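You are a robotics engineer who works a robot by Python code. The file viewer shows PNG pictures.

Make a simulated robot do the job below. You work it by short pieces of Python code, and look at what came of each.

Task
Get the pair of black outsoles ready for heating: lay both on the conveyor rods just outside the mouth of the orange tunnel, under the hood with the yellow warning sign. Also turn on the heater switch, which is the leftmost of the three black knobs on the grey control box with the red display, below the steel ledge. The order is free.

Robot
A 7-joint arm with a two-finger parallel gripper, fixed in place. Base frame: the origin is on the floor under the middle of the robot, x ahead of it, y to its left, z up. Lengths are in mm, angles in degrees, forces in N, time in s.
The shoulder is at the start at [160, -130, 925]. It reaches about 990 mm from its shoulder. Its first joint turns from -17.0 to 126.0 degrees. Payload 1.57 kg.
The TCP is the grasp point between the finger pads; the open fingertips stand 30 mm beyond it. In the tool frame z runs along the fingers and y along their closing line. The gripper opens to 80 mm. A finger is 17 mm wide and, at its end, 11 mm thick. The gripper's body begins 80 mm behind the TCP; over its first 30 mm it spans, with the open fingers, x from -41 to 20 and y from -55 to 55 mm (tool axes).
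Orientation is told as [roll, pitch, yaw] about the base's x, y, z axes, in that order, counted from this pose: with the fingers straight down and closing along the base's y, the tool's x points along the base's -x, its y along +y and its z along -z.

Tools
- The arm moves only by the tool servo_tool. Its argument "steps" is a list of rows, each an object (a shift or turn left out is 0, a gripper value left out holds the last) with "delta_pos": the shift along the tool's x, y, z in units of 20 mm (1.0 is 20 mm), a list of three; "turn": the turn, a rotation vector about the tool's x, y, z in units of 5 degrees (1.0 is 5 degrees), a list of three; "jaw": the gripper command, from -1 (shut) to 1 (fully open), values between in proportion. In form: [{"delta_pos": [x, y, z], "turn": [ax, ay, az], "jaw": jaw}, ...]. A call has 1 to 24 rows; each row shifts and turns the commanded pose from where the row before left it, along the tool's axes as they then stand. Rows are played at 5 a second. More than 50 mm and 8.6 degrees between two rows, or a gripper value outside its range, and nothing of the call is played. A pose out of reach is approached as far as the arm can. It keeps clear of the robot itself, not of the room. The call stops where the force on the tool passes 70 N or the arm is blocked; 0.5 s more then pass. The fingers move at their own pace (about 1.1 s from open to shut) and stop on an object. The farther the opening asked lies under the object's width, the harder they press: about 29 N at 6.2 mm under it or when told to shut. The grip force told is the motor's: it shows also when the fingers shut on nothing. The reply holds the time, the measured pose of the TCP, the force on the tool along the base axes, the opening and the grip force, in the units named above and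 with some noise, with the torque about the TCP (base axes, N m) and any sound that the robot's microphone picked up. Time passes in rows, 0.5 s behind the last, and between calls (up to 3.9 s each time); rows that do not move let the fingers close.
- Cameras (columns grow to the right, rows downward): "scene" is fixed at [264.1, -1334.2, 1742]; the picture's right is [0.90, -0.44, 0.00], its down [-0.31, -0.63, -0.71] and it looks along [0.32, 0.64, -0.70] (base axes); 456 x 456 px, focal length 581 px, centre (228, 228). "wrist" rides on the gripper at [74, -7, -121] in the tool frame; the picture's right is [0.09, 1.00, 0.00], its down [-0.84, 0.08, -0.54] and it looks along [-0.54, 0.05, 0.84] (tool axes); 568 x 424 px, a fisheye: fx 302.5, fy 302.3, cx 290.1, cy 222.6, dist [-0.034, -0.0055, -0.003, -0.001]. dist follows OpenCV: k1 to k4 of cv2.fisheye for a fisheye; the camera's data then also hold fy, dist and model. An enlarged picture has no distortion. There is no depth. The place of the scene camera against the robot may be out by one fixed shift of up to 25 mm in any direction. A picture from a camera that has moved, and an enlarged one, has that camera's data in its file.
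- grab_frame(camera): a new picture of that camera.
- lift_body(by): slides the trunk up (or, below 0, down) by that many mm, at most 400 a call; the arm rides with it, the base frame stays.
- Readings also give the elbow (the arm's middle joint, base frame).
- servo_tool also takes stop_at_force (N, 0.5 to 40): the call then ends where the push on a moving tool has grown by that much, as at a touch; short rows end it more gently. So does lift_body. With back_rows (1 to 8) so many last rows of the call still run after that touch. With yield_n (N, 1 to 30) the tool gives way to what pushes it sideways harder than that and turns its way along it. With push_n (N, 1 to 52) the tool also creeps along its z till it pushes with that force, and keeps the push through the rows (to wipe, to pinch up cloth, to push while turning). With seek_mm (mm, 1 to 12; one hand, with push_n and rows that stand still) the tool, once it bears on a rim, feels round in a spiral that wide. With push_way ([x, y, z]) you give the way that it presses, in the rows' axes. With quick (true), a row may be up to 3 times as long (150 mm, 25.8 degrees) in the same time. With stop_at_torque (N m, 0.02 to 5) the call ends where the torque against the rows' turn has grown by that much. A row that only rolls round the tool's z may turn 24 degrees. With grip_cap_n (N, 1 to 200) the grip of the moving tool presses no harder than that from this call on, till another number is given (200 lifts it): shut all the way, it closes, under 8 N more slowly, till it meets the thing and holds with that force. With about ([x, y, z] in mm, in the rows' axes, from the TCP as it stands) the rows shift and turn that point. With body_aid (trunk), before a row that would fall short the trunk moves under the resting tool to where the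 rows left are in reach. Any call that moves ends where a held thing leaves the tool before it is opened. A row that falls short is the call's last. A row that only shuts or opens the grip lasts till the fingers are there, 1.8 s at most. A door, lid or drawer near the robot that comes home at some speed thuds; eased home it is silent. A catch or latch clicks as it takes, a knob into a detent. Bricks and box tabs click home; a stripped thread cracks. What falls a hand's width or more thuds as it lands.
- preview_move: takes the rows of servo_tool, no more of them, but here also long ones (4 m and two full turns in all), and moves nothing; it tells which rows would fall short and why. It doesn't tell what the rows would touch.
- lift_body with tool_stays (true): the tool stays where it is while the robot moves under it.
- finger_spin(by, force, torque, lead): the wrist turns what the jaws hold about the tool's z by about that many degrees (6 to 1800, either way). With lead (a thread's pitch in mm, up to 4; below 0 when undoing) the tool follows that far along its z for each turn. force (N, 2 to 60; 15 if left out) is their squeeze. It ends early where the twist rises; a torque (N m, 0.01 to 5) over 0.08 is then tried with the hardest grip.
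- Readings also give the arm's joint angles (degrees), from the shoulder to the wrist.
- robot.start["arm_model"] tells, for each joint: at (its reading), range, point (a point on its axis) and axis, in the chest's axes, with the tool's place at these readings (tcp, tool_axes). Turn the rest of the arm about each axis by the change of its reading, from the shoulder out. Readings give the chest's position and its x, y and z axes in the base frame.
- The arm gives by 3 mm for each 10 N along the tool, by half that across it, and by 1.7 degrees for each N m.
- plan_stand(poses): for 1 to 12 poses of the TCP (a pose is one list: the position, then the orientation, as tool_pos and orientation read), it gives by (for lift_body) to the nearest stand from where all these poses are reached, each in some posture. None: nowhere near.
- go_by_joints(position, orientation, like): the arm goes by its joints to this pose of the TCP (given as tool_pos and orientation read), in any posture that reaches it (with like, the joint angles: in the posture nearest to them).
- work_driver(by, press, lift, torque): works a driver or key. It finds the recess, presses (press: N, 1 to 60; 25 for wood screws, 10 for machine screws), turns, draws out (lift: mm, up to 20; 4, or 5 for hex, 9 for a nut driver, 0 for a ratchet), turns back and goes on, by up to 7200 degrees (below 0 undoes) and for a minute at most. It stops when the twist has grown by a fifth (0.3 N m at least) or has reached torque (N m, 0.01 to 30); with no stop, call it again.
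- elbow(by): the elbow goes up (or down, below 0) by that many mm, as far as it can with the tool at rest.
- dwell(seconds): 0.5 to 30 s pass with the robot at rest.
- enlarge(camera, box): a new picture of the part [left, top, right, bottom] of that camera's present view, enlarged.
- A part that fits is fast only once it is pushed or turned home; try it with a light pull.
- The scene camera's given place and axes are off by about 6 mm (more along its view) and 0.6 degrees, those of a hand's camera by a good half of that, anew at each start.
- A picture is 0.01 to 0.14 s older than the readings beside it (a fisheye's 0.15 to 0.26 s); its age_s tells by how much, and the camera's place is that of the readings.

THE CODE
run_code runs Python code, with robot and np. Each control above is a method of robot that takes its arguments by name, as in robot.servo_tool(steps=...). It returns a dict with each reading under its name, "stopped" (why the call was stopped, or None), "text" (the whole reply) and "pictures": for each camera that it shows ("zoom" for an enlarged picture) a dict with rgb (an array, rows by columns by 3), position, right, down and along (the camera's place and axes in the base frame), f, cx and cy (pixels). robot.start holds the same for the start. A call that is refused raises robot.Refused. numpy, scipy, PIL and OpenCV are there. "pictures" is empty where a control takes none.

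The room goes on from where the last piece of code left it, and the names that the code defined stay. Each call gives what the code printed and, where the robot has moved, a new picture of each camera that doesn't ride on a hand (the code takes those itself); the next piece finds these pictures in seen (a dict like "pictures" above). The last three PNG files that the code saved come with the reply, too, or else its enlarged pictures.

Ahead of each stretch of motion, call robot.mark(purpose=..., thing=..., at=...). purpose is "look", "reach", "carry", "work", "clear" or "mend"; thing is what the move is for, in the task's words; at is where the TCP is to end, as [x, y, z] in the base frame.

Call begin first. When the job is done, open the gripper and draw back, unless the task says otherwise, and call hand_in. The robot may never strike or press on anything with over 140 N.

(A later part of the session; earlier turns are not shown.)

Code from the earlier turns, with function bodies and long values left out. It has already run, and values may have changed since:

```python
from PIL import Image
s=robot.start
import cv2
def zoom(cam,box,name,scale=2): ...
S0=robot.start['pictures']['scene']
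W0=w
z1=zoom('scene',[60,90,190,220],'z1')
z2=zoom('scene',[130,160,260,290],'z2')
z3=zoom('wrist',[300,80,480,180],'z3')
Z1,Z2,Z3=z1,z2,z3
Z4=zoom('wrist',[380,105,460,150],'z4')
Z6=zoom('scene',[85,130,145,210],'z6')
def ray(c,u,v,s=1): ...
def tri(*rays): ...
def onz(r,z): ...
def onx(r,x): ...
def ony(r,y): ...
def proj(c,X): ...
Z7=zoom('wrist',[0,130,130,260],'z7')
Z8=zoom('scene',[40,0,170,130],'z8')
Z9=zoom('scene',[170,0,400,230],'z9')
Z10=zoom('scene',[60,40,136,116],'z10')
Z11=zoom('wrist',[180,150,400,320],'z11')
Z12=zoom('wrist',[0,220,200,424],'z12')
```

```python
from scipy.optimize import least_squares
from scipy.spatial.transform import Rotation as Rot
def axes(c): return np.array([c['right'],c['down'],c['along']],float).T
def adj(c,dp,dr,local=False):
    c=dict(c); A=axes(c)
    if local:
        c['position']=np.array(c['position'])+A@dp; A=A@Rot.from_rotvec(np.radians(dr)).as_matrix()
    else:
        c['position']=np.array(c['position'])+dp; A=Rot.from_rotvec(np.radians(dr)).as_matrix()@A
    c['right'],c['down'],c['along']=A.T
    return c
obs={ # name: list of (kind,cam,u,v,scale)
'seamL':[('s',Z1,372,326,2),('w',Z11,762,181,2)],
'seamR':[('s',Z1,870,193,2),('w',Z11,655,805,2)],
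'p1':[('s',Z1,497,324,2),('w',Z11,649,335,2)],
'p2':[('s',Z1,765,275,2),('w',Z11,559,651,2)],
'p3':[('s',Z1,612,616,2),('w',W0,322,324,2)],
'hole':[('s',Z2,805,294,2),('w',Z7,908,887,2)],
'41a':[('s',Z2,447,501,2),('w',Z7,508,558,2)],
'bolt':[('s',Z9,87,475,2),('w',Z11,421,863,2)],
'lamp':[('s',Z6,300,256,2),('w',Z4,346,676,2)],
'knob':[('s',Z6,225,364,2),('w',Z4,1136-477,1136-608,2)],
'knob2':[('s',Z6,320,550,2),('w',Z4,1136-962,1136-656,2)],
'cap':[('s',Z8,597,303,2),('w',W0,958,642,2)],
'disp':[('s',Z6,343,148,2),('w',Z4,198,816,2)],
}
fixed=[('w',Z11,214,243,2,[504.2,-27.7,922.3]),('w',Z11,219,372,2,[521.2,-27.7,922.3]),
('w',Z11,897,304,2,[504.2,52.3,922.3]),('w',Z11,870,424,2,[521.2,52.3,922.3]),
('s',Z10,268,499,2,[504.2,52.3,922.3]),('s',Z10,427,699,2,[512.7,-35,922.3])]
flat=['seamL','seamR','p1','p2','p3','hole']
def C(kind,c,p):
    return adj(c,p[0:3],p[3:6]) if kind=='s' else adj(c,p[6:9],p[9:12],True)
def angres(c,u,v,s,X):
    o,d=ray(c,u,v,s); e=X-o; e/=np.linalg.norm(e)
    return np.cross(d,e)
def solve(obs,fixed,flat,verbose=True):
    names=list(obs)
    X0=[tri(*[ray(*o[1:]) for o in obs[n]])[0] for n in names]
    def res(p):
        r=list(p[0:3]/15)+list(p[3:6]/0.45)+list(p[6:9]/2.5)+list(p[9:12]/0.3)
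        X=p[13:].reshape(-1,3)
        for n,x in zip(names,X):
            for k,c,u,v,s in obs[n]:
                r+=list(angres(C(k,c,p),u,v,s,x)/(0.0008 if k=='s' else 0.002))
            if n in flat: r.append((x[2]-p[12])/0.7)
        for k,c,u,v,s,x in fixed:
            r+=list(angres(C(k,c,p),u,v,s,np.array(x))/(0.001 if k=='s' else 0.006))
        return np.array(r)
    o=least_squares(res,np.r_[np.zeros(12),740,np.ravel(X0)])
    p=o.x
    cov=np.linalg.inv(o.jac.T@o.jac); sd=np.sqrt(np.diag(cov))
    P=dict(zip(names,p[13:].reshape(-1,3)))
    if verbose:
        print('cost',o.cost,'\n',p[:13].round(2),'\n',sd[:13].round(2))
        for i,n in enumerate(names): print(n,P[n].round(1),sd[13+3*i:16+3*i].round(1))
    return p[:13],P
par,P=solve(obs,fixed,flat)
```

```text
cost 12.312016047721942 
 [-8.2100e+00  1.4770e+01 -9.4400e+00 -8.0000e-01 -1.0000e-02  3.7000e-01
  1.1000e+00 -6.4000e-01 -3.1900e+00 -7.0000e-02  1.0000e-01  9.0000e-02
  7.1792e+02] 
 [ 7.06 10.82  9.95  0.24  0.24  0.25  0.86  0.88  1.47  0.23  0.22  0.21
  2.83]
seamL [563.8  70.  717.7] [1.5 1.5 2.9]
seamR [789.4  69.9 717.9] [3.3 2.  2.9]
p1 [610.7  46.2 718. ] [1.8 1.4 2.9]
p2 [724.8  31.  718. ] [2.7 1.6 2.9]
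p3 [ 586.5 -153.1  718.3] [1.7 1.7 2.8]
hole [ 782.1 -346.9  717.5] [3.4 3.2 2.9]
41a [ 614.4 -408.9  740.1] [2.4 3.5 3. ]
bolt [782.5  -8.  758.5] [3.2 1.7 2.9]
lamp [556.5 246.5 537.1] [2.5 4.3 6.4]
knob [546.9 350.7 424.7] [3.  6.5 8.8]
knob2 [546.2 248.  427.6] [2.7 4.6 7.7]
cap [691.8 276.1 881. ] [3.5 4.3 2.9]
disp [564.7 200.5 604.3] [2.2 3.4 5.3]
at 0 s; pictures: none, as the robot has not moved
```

```python
def CS(c): return C('s',c,par)
def CW(c): return C('w',c,par)
def projN(c,X):
    X=X-c['position']
    d=np.stack([X@c['right'],X@c['down'],X@c['along']],-1)
    if c.get('model')=='fisheye':
        r=np.hypot(d[...,0],d[...,1])+1e-9; t=np.arctan2(r,d[...,2]);k=c['dist']
        td=t*(1+k[0]*t**2+k[1]*t**4+k[2]*t**6+k[3]*t**8)
        return c['cx']+c['f']*td*d[...,0]/r,c['cy']+c['fy']*td*d[...,1]/r
    z=np.where(d[...,2]>1,d[...,2],1e-3)
    return c['cx']+c['f']*d[...,0]/z,c['cy']+c['f']*d[...,1]/z
def topview(cs,z,xr,yr,ppm=1.0,grid=50,name=None):
    # picture: right = +x, up = +y
    xs=np.arange(xr[0],xr[1],1/ppm); ys=np.arange(yr[1],yr[0],-1/ppm)
    XX,YY=np.meshgrid(xs,ys); X=np.stack([XX,YY,np.full_like(XX,z)],-1)
    out=np.zeros(XX.shape+(3,),np.uint8)
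    for c in cs:
        u,v=projN(c,X); h,w_=c['rgb'].shape[:2]
        m=(u>=0)&(v>=0)&(u<w_-1)&(v<h-1)
        im=cv2.remap(np.ascontiguousarray(c['rgb']),u.astype(np.float32),v.astype(np.float32),cv2.INTER_CUBIC)
        out[m]=im[m]
    ov=out.copy()
    for x in np.arange(np.ceil(xr[0]/grid)*grid,xr[1],grid):
        u=int(round((x-xr[0])*ppm)); cv2.line(ov,(u,0),(u,out.shape[0]),(255,255,0),1)
    for y in np.arange(np.ceil(yr[0]/grid)*grid,yr[1],grid):
        v=int(round((yr[1]-y)*ppm)); cv2.line(ov,(0,v),(out.shape[1],v),(255,255,0),1)
    out=cv2.addWeighted(out,0.65,ov,0.35,0)
    for x in np.arange(np.ceil(xr[0]/grid)*grid,xr[1],grid):
        cv2.putText(out,str(int(x)),(int((x-xr[0])*ppm)+2,12),0,0.4,(255,60,60),1)
    for y in np.arange(np.ceil(yr[0]/grid)*grid,yr[1],grid):
        cv2.putText(out,str(int(y)),(2,int((yr[1]-y)*ppm)-2),0,0.4,(255,60,60),1)
    if name: Image.fromarray(out).save(name)
    return out
tiles=[]
for i in range(3):
    for j in range(3):
        tiles.append(robot.enlarge(camera='scene',box=[152*i,152*j,152*i+152,152*j+152])['pictures']['zoom'])
T0=tiles
topview([CS(S0)]+[CS(t) for t in T0],718,(450,1450),(-1000,200),1.0,name='t1.png')
topview([CS(S0)]+[CS(t) for t in T0],745,(500,900),(-850,-200),1.8,name='t2.png')
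topview([CW(W0),CW(Z12),CW(Z7)],718,(450,1450),(-1000,200),1.0,name='t3.png');
```

```text
at 0 s; pictures: t1.png, t2.png, t3.png
```

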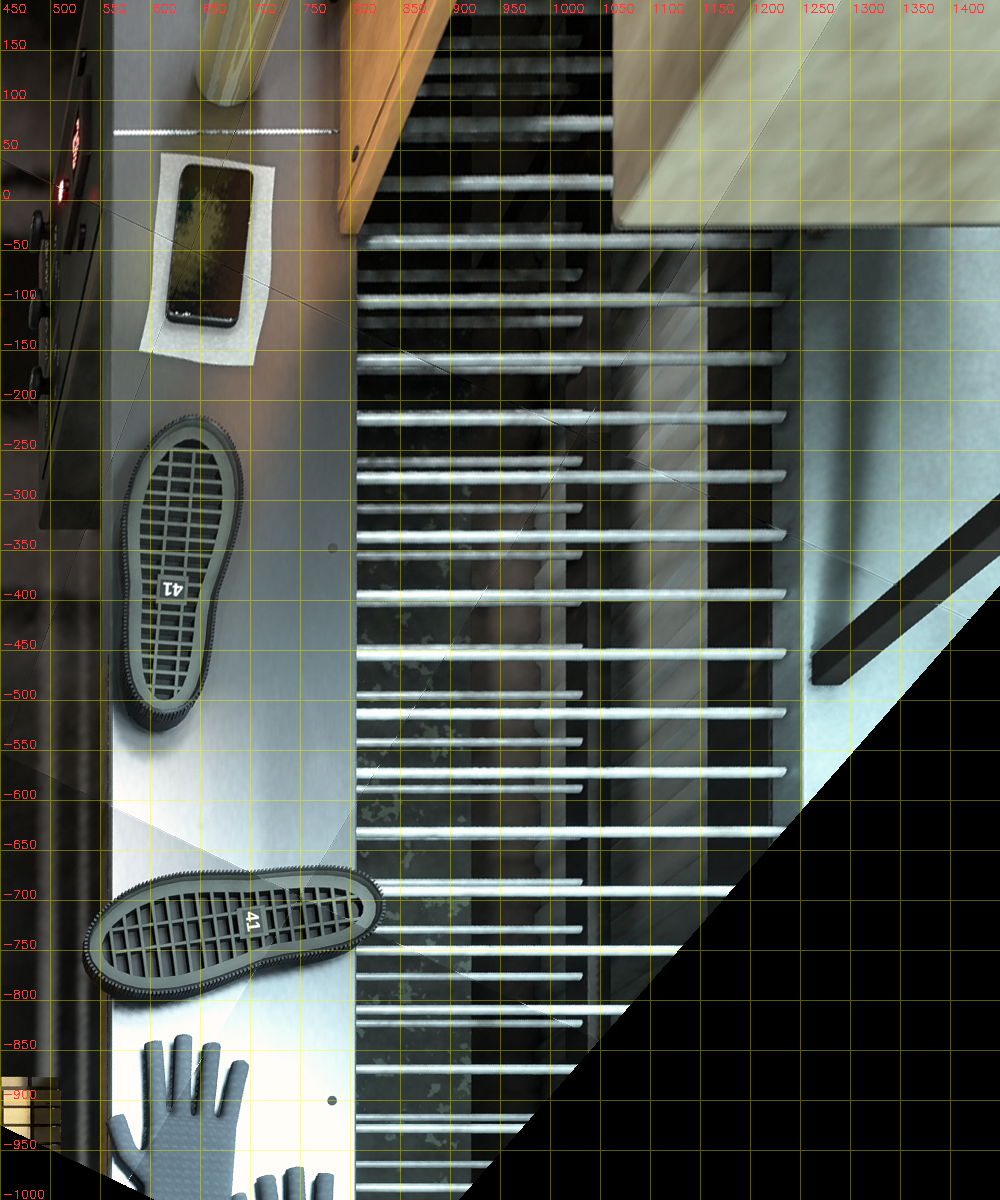

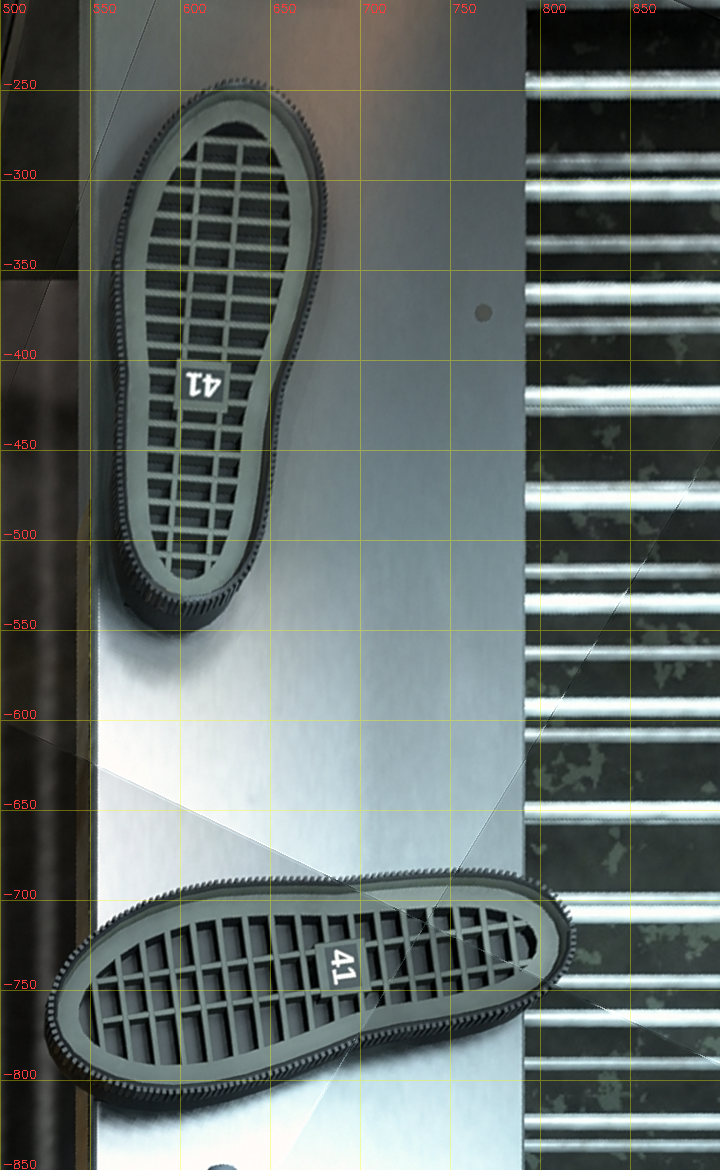

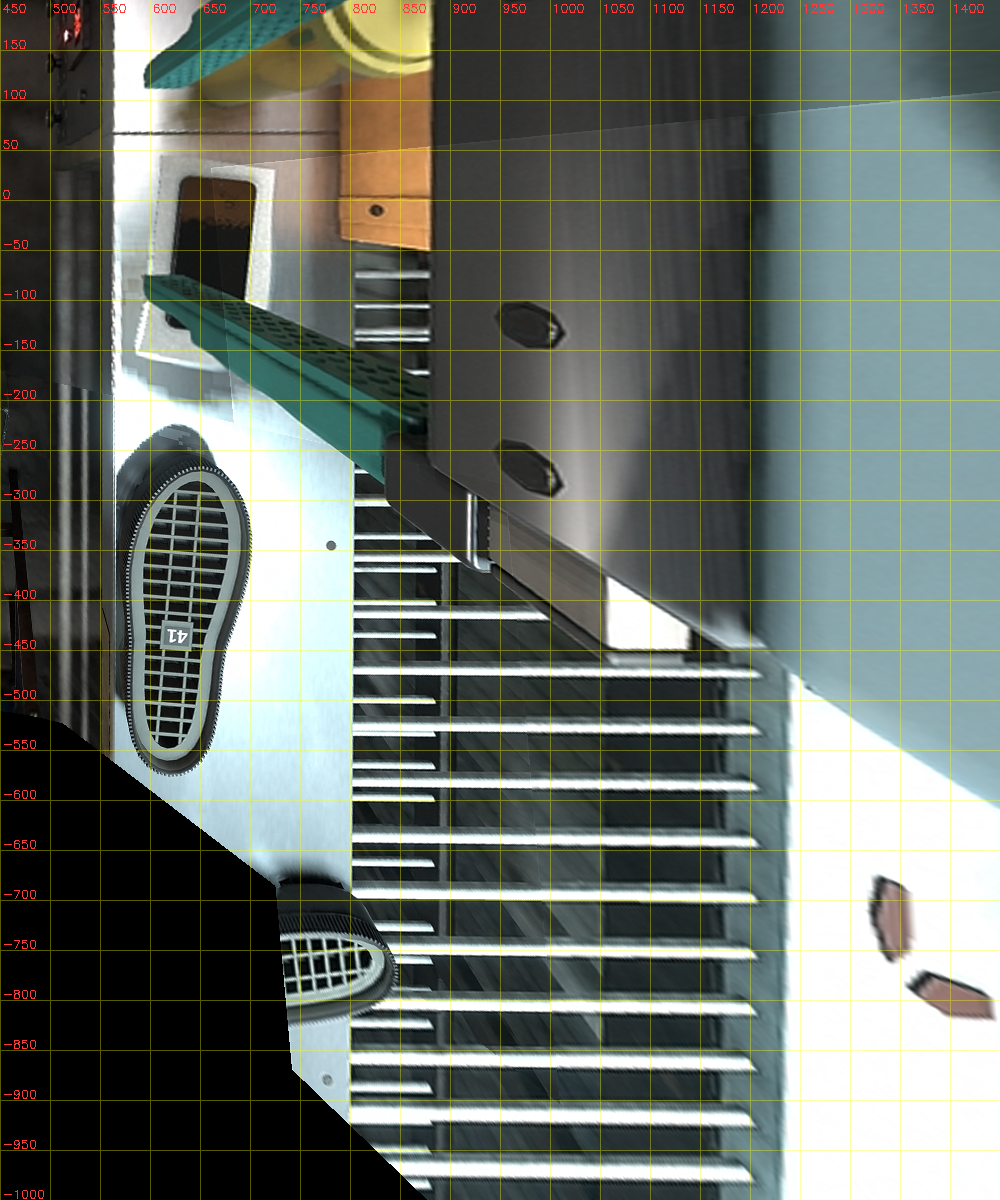

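```python
A1=zoom('scene',[160,205,236,281],'a1')
A2=zoom('scene',[268,276,344,352],'a2')
A3=zoom('wrist',[0,150,60,210],'a3')
```

```text
a1 6.00 times; it has an f, cx and cy of its own (456, 456, 3) {'position': array([  264.1, -1334.2,  1742. ]), 'right': array([ 0.8968, -0.4425,  0.    ]), 'down': array([-0.3099, -0.6281, -0.7137]), 'along': array([ 0.3158,  0.6401, -0.7004]), 'f': 3487.4, 'cx': 408.0, 'cy': 138.0, 'age_s': 0.108}
a2 6.00 times; it has an f, cx and cy of its own (456, 456, 3) {'position': array([  264.1, -1334.2,  1742. ]), 'right': array([ 0.8968, -0.4425,  0.    ]), 'down': array([-0.3099, -0.6281, -0.7137]), 'along': array([ 0.3158,  0.6401, -0.7004]), 'f': 3487.4, 'cx': -240.0, 'cy': -288.0, 'age_s': 0.108}
a3 2.85 times; it has an f, cx and cy of its own (568, 568, 3) {'position': array([ 439.2,    5.9, 1073.7]), 'right': array([-9.160e-02,  9.958e-01,  1.000e-04]), 'down': array([0.8368, 0.0769, 0.542 ]), 'along': array([ 0.5397,  0.0497, -0.8403]), 'f': 861.3, 'cx': 1418.6, 'cy': 484.7, 'age_s': 0.212}
at 0 s; pictures: a1.png, a2.png, a3.png
```

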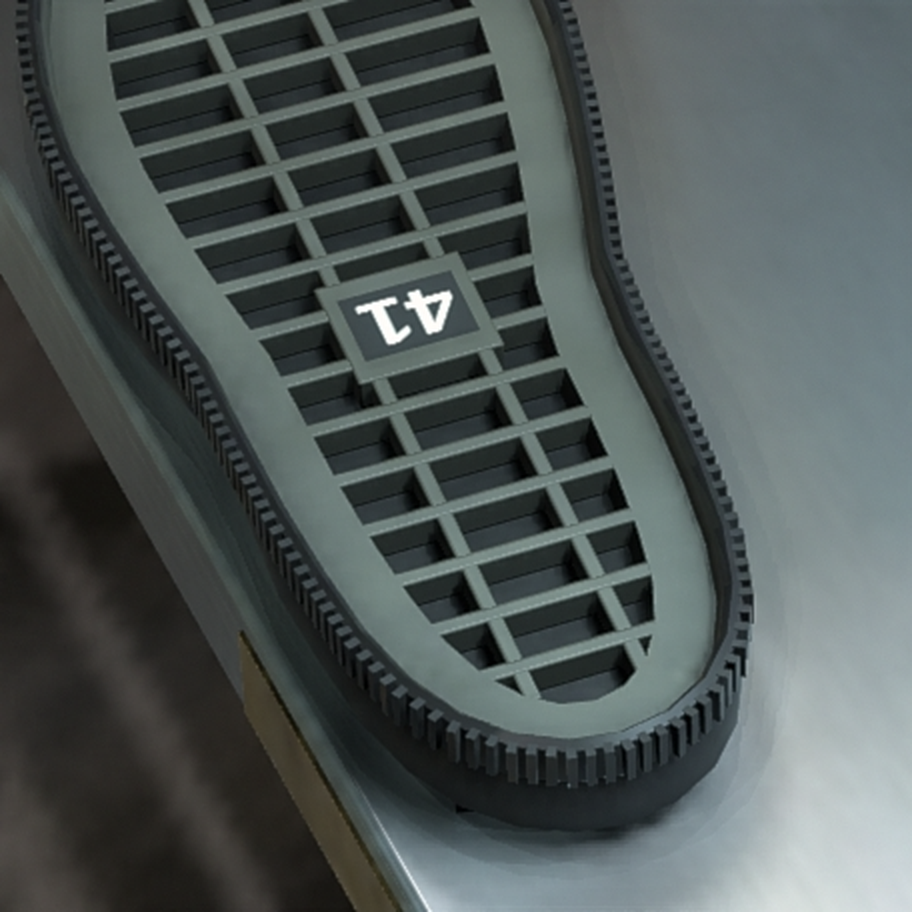

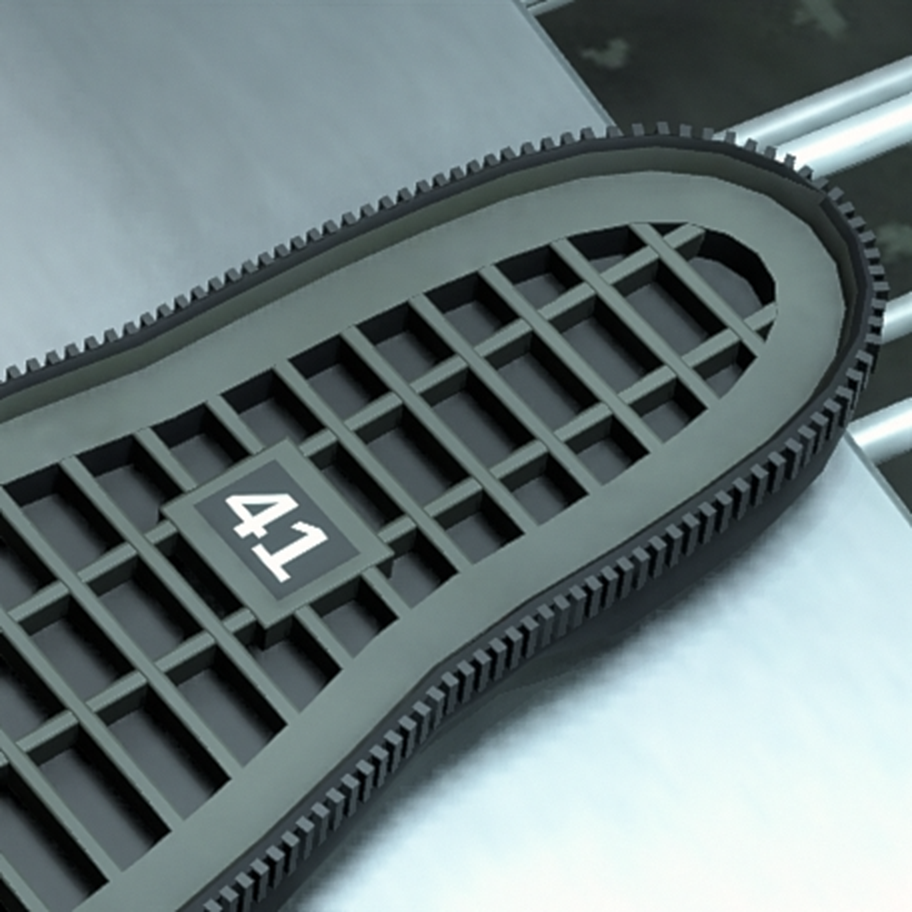

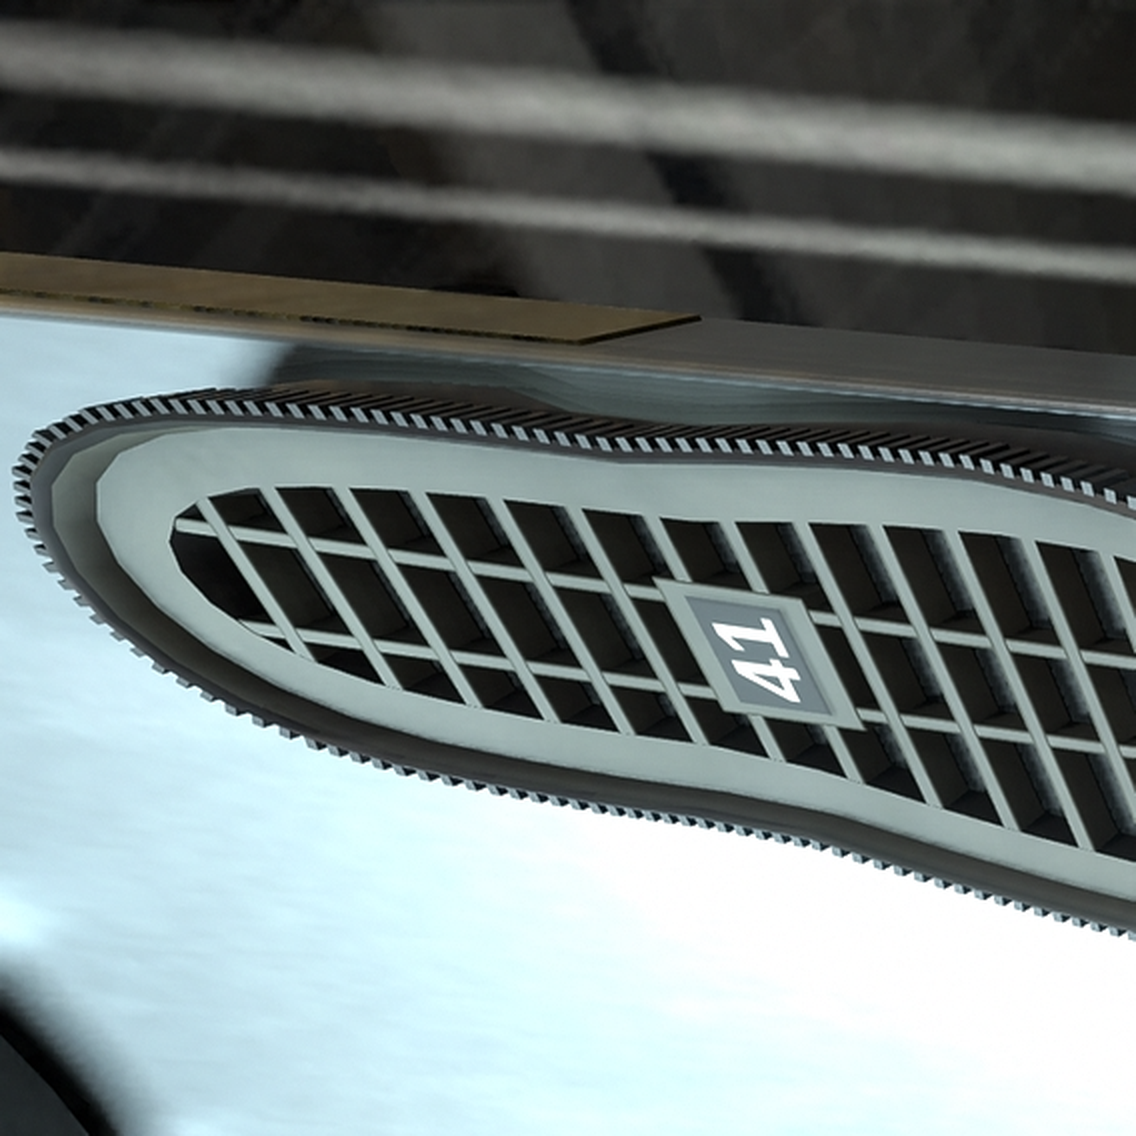

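```python
A4=zoom('scene',[150,175,226,251],'a4')
A5=zoom('scene',[215,305,291,381],'a5')
A6=zoom('wrist',[50,145,125,225],'a6')
```

```text
a4 6.00 times; it has an f, cx and cy of its own (456, 456, 3) {'position': array([  264.1, -1334.2,  1742. ]), 'right': array([ 0.8968, -0.4425,  0.    ]), 'down': array([-0.3099, -0.6281, -0.7137]), 'along': array([ 0.3158,  0.6401, -0.7004]), 'f': 3487.4, 'cx': 468.0, 'cy': 318.0, 'age_s': 0.108}
a5 6.00 times; it has an f, cx and cy of its own (456, 456, 3) {'position': array([  264.1, -1334.2,  1742. ]), 'right': array([ 0.8968, -0.4425,  0.    ]), 'down': array([-0.3099, -0.6281, -0.7137]), 'along': array([ 0.3158,  0.6401, -0.7004]), 'f': 3487.4, 'cx': 78.0, 'cy': -462.0, 'age_s': 0.108}
a6 3.84 times; it has an f, cx and cy of its own (568, 568, 3) {'position': array([ 439.2,    5.9, 1073.7]), 'right': array([-9.160e-02,  9.958e-01,  1.000e-04]), 'down': array([0.8368, 0.0769, 0.542 ]), 'along': array([ 0.5397,  0.0497, -0.8403]), 'f': 1162.1, 'cx': 1283.2, 'cy': 485.0, 'age_s': 0.212}
at 0 s; pictures: a4.png, a5.png, a6.png
```

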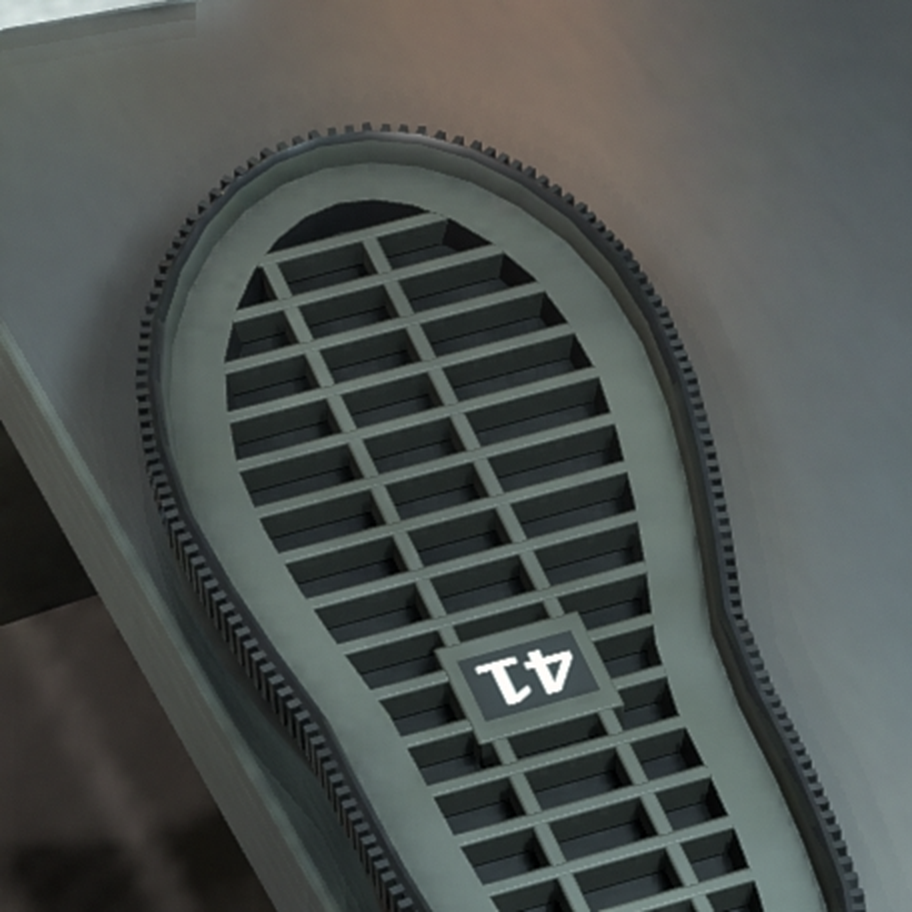

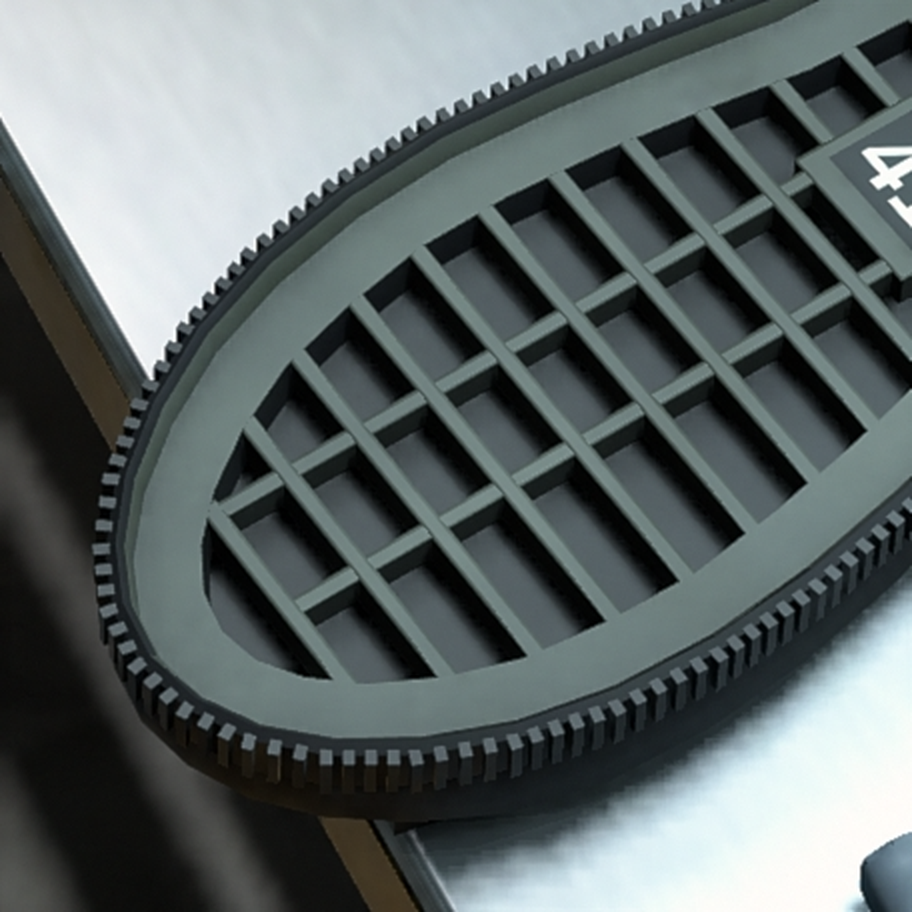

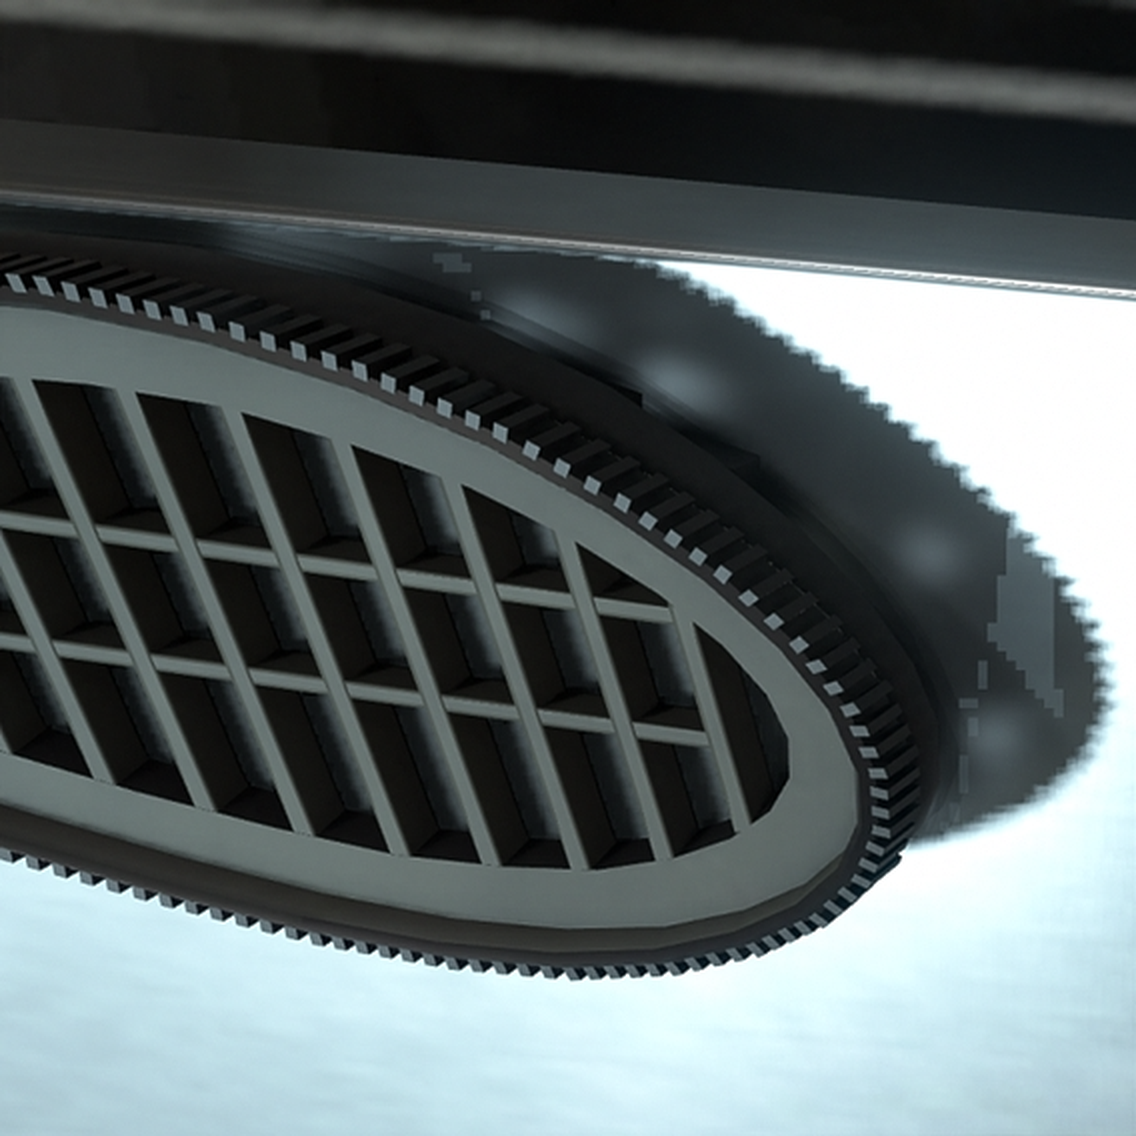

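```python
obs.update({
'l1':[('s',A1,315,290,2),('w',A3,803,598,2)],
'l2':[('s',A1,457,252,2),('w',A3,866,729,2)],
'l3':[('s',A1,501,343,2),('w',A3,722,711,2)],
'l4':[('s',A1,360,383,2),('w',A3,652,578,2)],
'strip':[('s',A1,244,631,2),('w',A3,582,343,2)],
'hole2':[('s',S0,371.5,372.5,1),('w',Z12,32,36,2)],
})
flat.append('hole2')
par,P=solve(obs,fixed,flat)
zl=par[12]
a=topview([CS(A1)],zl+28,(550,680),(-550,-350),5,grid=10)
b=topview([CW(A3)],zl+28,(550,680),(-550,-350),5,grid=10)
Image.fromarray(np.hstack([a,b])).save('t1.png')
a=topview([CS(A2)],zl+28,(650,830),(-800,-660),6,grid=10,name='t2.png')
```

```text
cost 14.353557345929913 
 [-5.0800e+00  1.8280e+01 -1.1610e+01 -8.1000e-01  0.0000e+00  4.6000e-01
  1.9800e+00 -4.7000e-01 -3.7100e+00 -3.0000e-02 -1.8000e-01 -1.0000e-02
  7.1934e+02] 
 [ 6.72 10.64  9.66  0.23  0.24  0.24  0.72  0.88  1.45  0.22  0.17  0.2
  2.71]
seamL [563.2  68.7 719.1] [1.5 1.3 2.8]
seamR [787.9  68.4 719.3] [3.2 1.8 2.8]
p1 [610.   44.9 719.4] [1.7 1.2 2.8]
p2 [723.7  29.7 719.4] [2.6 1.5 2.8]
p3 [ 586.1 -154.1  719.8] [1.7 1.6 2.7]
hole [ 781.2 -347.6  719.3] [3.3 3.2 2.8]
41a [ 613.8 -409.8  742.8] [2.4 3.5 2.7]
bolt [781.3  -9.  759.8] [3.1 1.6 2.8]
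lamp [555.6 242.9 540.1] [2.4 3.8 6.1]
knob [545.7 345.2 429.4] [2.9 5.7 8.3]
knob2 [545.2 243.8 431.6] [2.7 3.9 7.2]
cap [690.7 274.5 881.1] [3.4 4.1 2.8]
disp [563.9 197.8 606.5] [2.2 3.  5.1]
l1 [ 600.2 -394.7  741.6] [2.3 3.4 2.6]
l2 [ 629.8 -397.3  741.8] [2.4 3.4 2.7]
l3 [ 627.6 -424.7  742.3] [2.5 3.6 2.7]
l4 [ 598.2 -422.5  742. ] [2.4 3.6 2.7]
strip [ 561.6 -446.8  710.9] [2.4 3.8 2.9]
hole2 [ 782.5 -896.8  719.1] [4.9 7.5 2.8]
at 0 s; pictures: t1.png, t2.png
```

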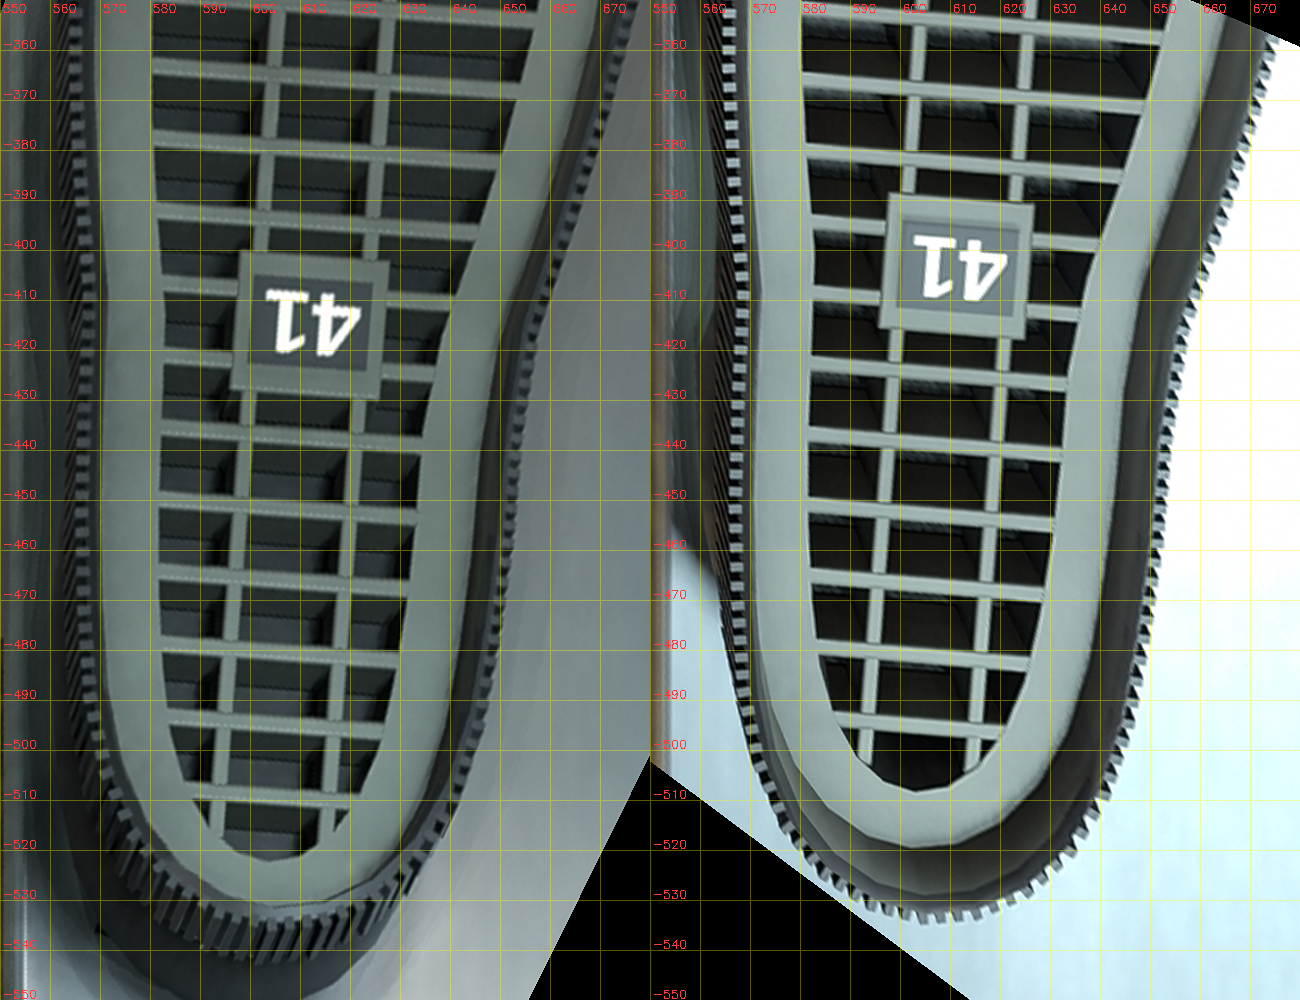

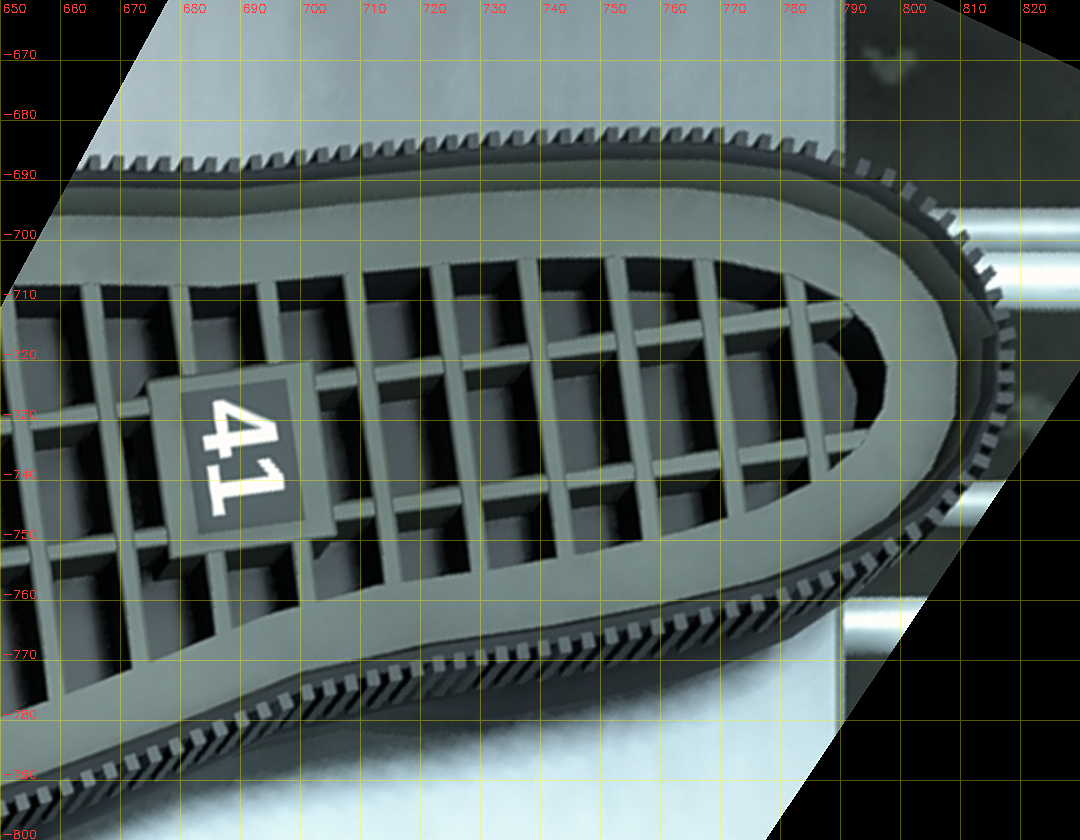

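```python
R0=np.diag([-1.,1,-1])
def ori2R(o): return Rot.from_euler('xyz',o,degrees=True).as_matrix()@R0
def R2ori(R): return Rot.from_matrix(R@R0.T).as_euler('xyz',degrees=True).round(2).tolist()
def side(yaw,pitch,cam='R',roll=0):
    # fingers point along heading yaw, pitched down by pitch, closing in the vertical plane
    y,p=np.radians([yaw,pitch])
    z=np.array([np.cos(y)*np.cos(p),np.sin(y)*np.cos(p),-np.sin(p)])
    l=np.array([-np.sin(y),np.cos(y),0])
    x=l if cam=='L' else -l
    R=np.array([x,np.cross(z,x),z]).T
    return R@Rot.from_euler('z',roll,degrees=True).as_matrix()
def rows_between(p0,Ra,p1,Rb,jaw=None):
    row={'delta_pos':(Ra.T@(np.array(p1)-p0)/20).tolist(),'turn':(np.degrees(Rot.from_matrix(Ra.T@Rb).as_rotvec())/5).tolist()}
    if jaw is not None: row['jaw']=float(jaw)
    return row
p0=np.array(s['tool_pos']);Ra=ori2R(s['orientation'])
for cam in 'RL':
    Rb=side(0,0,cam)
    way=[(np.array([690,-390,760.]),Ra),(np.array([480,-390,740.]),Rb),(np.array([530,-390,733.]),Rb),(np.array([1020,-215,760.]),side(-20,22,cam))]
    rows=[];pp,RR=p0,Ra
    for p,R in way: rows.append(rows_between(pp,RR,p,R));pp,RR=p,R
    r=robot.preview_move(steps=rows); print(cam,r)
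print('tin',tri(ray(CS(S0),160,357),ray(CW(W0),243,143,2)))
B1=zoom('wrist',[0,0,200,170],'b1')
B2=zoom('scene',[0,256,200,456],'b2')
B3=zoom('scene',[0,0,200,300],'b3')
```

```text
R {'stopped': None, 'text': 'would fall short: row 2, 3 (row 2: joint 4 at its end (1 is at the shoulder); short by 79.0 mm and 45.0 degrees; another posture of the arm reaches the last pose; with body_aid the robot looks for a place from which the rows are in reach)', 'would fall short': 'row 2, 3 (row 2: joint 4 at its end (1 is at the shoulder); short by 79.0 mm and 45.0 degrees; another posture of the arm reaches the last pose; with body_aid the robot looks for a place from which the rows are in reach)', 'pictures': {}}
L {'stopped': None, 'text': 'every row is in reach', 'every row is in reach': '', 'pictures': {}}
tin (array([ 479.7, -442.5,  332.2]), [1.4, 1.4])
b1 0.96 times; it has an f, cx and cy of its own (568, 568, 3) {'position': array([ 439.2,    5.9, 1073.7]), 'right': array([-9.160e-02,  9.958e-01,  1.000e-04]), 'down': array([0.8368, 0.0769, 0.542 ]), 'along': array([ 0.5397,  0.0497, -0.8403]), 'f': 289.4, 'cx': 620.4, 'cy': 620.4, 'age_s': 0.212}
b2 2.28 times; it has an f, cx and cy of its own (456, 456, 3) {'position': array([  264.1, -1334.2,  1742. ]), 'right': array([ 0.8968, -0.4425,  0.    ]), 'down': array([-0.3099, -0.6281, -0.7137]), 'along': array([ 0.3158,  0.6401, -0.7004]), 'f': 1325.2, 'cx': 519.8, 'cy': -63.8, 'age_s': 0.108}
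b3 1.52 times; it has an f, cx and cy of its own (456, 456, 3) {'position': array([  264.1, -1334.2,  1742. ]), 'right': array([ 0.8968, -0.4425,  0.    ]), 'down': array([-0.3099, -0.6281, -0.7137]), 'along': array([ 0.3158,  0.6401, -0.7004]), 'f': 883.5, 'cx': 346.6, 'cy': 346.6, 'age_s': 0.108}
at 0 s; pictures: scene, b1.png, b2.png, b3.png
```

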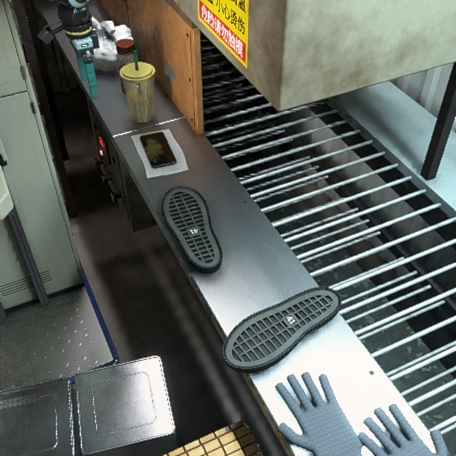

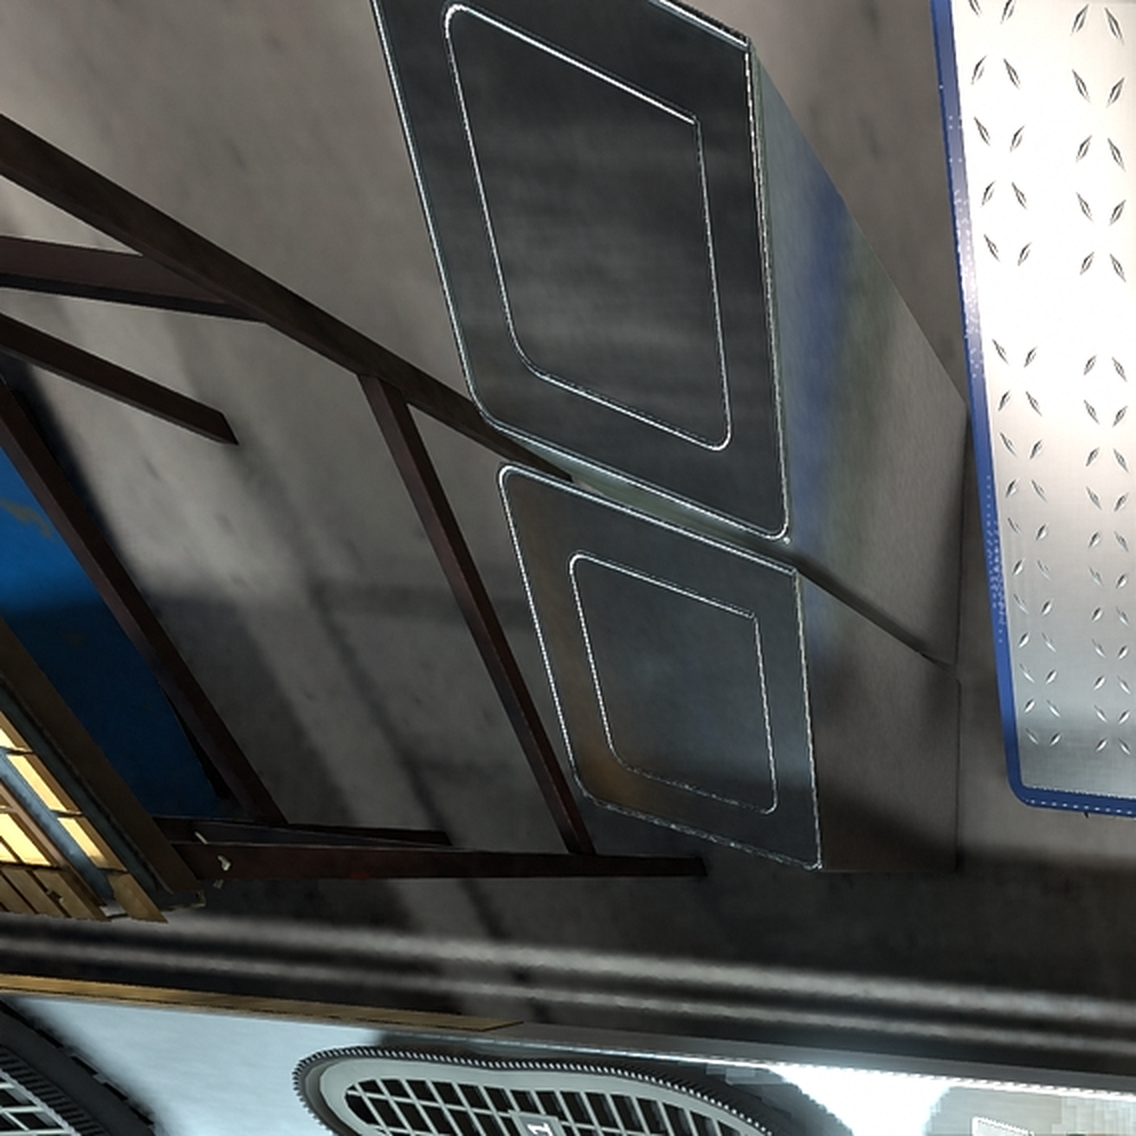

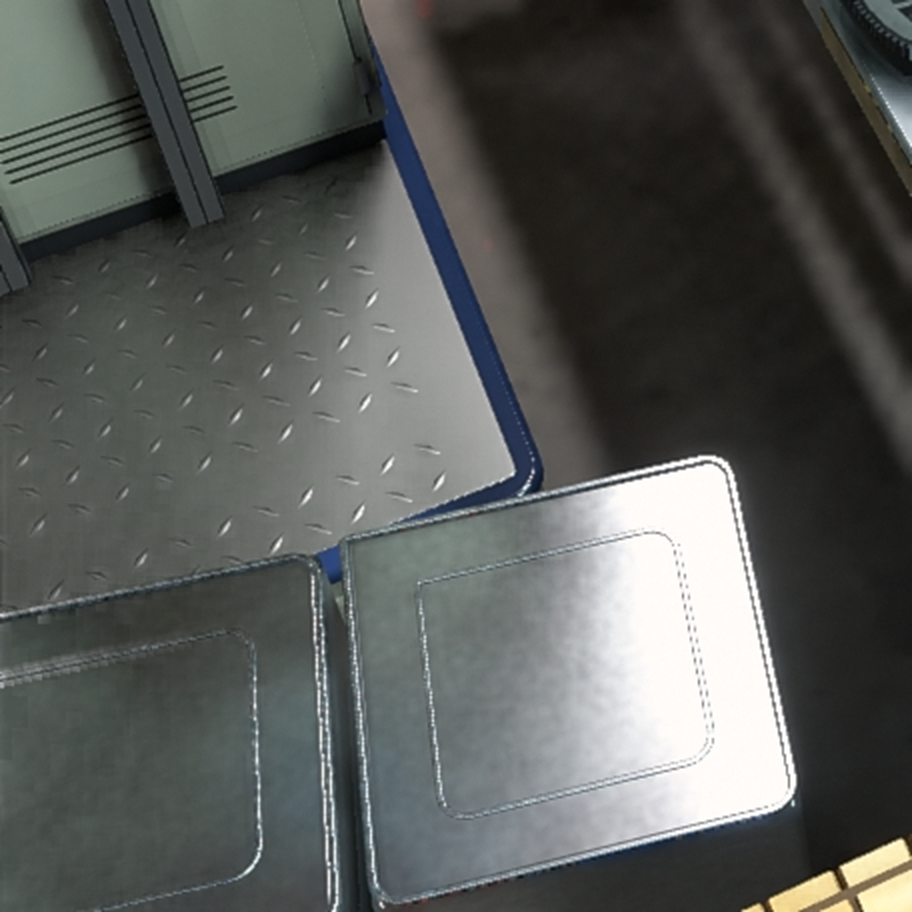

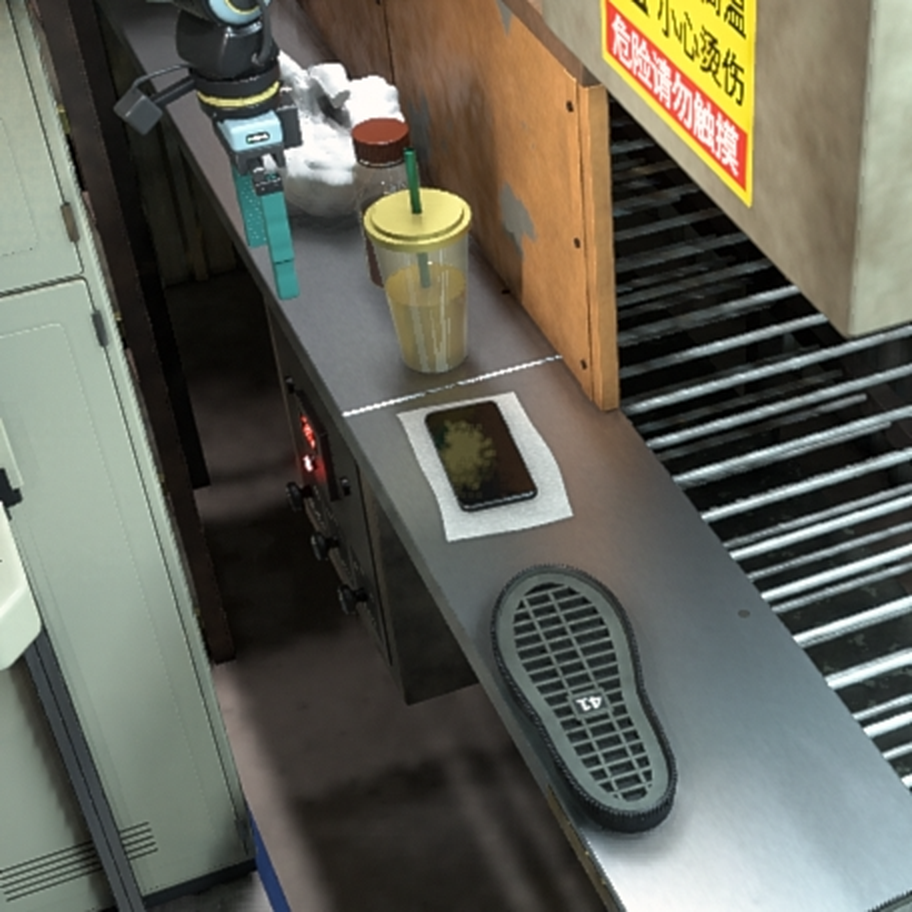

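```python
print('platform corner',tri(ray(CS(B2),516,474,2),ray(CW(B1),1023,789,2)))
print('cab corner',tri(ray(CS(B2),386,140,2),ray(CW(W0),611,64,2)))
print('tin',tri(ray(CS(B2),725,460,2),ray(CW(B1),818,866,2)),tri(ray(CS(B2),795,800,2),ray(CW(B1),582,795,2)))
B4=zoom('scene',[150,356,300,456],'b4')
B5=zoom('wrist',[0,100,60,180],'b5')
B6=zoom('wrist',[280,0,568,150],'b6')
```

```text
platform corner (array([ 376.4, -276.8,  152.3]), [2.3, 2.3])
cab corner (array([372.8,  42.7, 158. ]), [2.4, 2.4])
tin (array([ 476.8, -445.3,  340. ]), [0.6, 0.6]) (array([ 435. , -664.2,  341.2]), [0.5, 0.5])
b4 3.04 times; it has an f, cx and cy of its own (456, 456, 3) {'position': array([  264.1, -1334.2,  1742. ]), 'right': array([ 0.8968, -0.4425,  0.    ]), 'down': array([-0.3099, -0.6281, -0.7137]), 'along': array([ 0.3158,  0.6401, -0.7004]), 'f': 1766.9, 'cx': 237.1, 'cy': -237.1, 'age_s': 0.108}
b5 2.26 times; it has an f, cx and cy of its own (568, 568, 3) {'position': array([ 439.2,    5.9, 1073.7]), 'right': array([-9.160e-02,  9.958e-01,  1.000e-04]), 'down': array([0.8368, 0.0769, 0.542 ]), 'along': array([ 0.5397,  0.0497, -0.8403]), 'f': 682.8, 'cx': 1249.3, 'cy': 611.1, 'age_s': 0.212}
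b6 0.86 times; it has an f, cx and cy of its own (568, 568, 3) {'position': array([ 439.2,    5.9, 1073.7]), 'right': array([-9.160e-02,  9.958e-01,  1.000e-04]), 'down': array([0.8368, 0.0769, 0.542 ]), 'along': array([ 0.5397,  0.0497, -0.8403]), 'f': 259.7, 'cx': 10.8, 'cy': 556.8, 'age_s': 0.212}
at 0 s; pictures: b4.png, b5.png, b6.png
```

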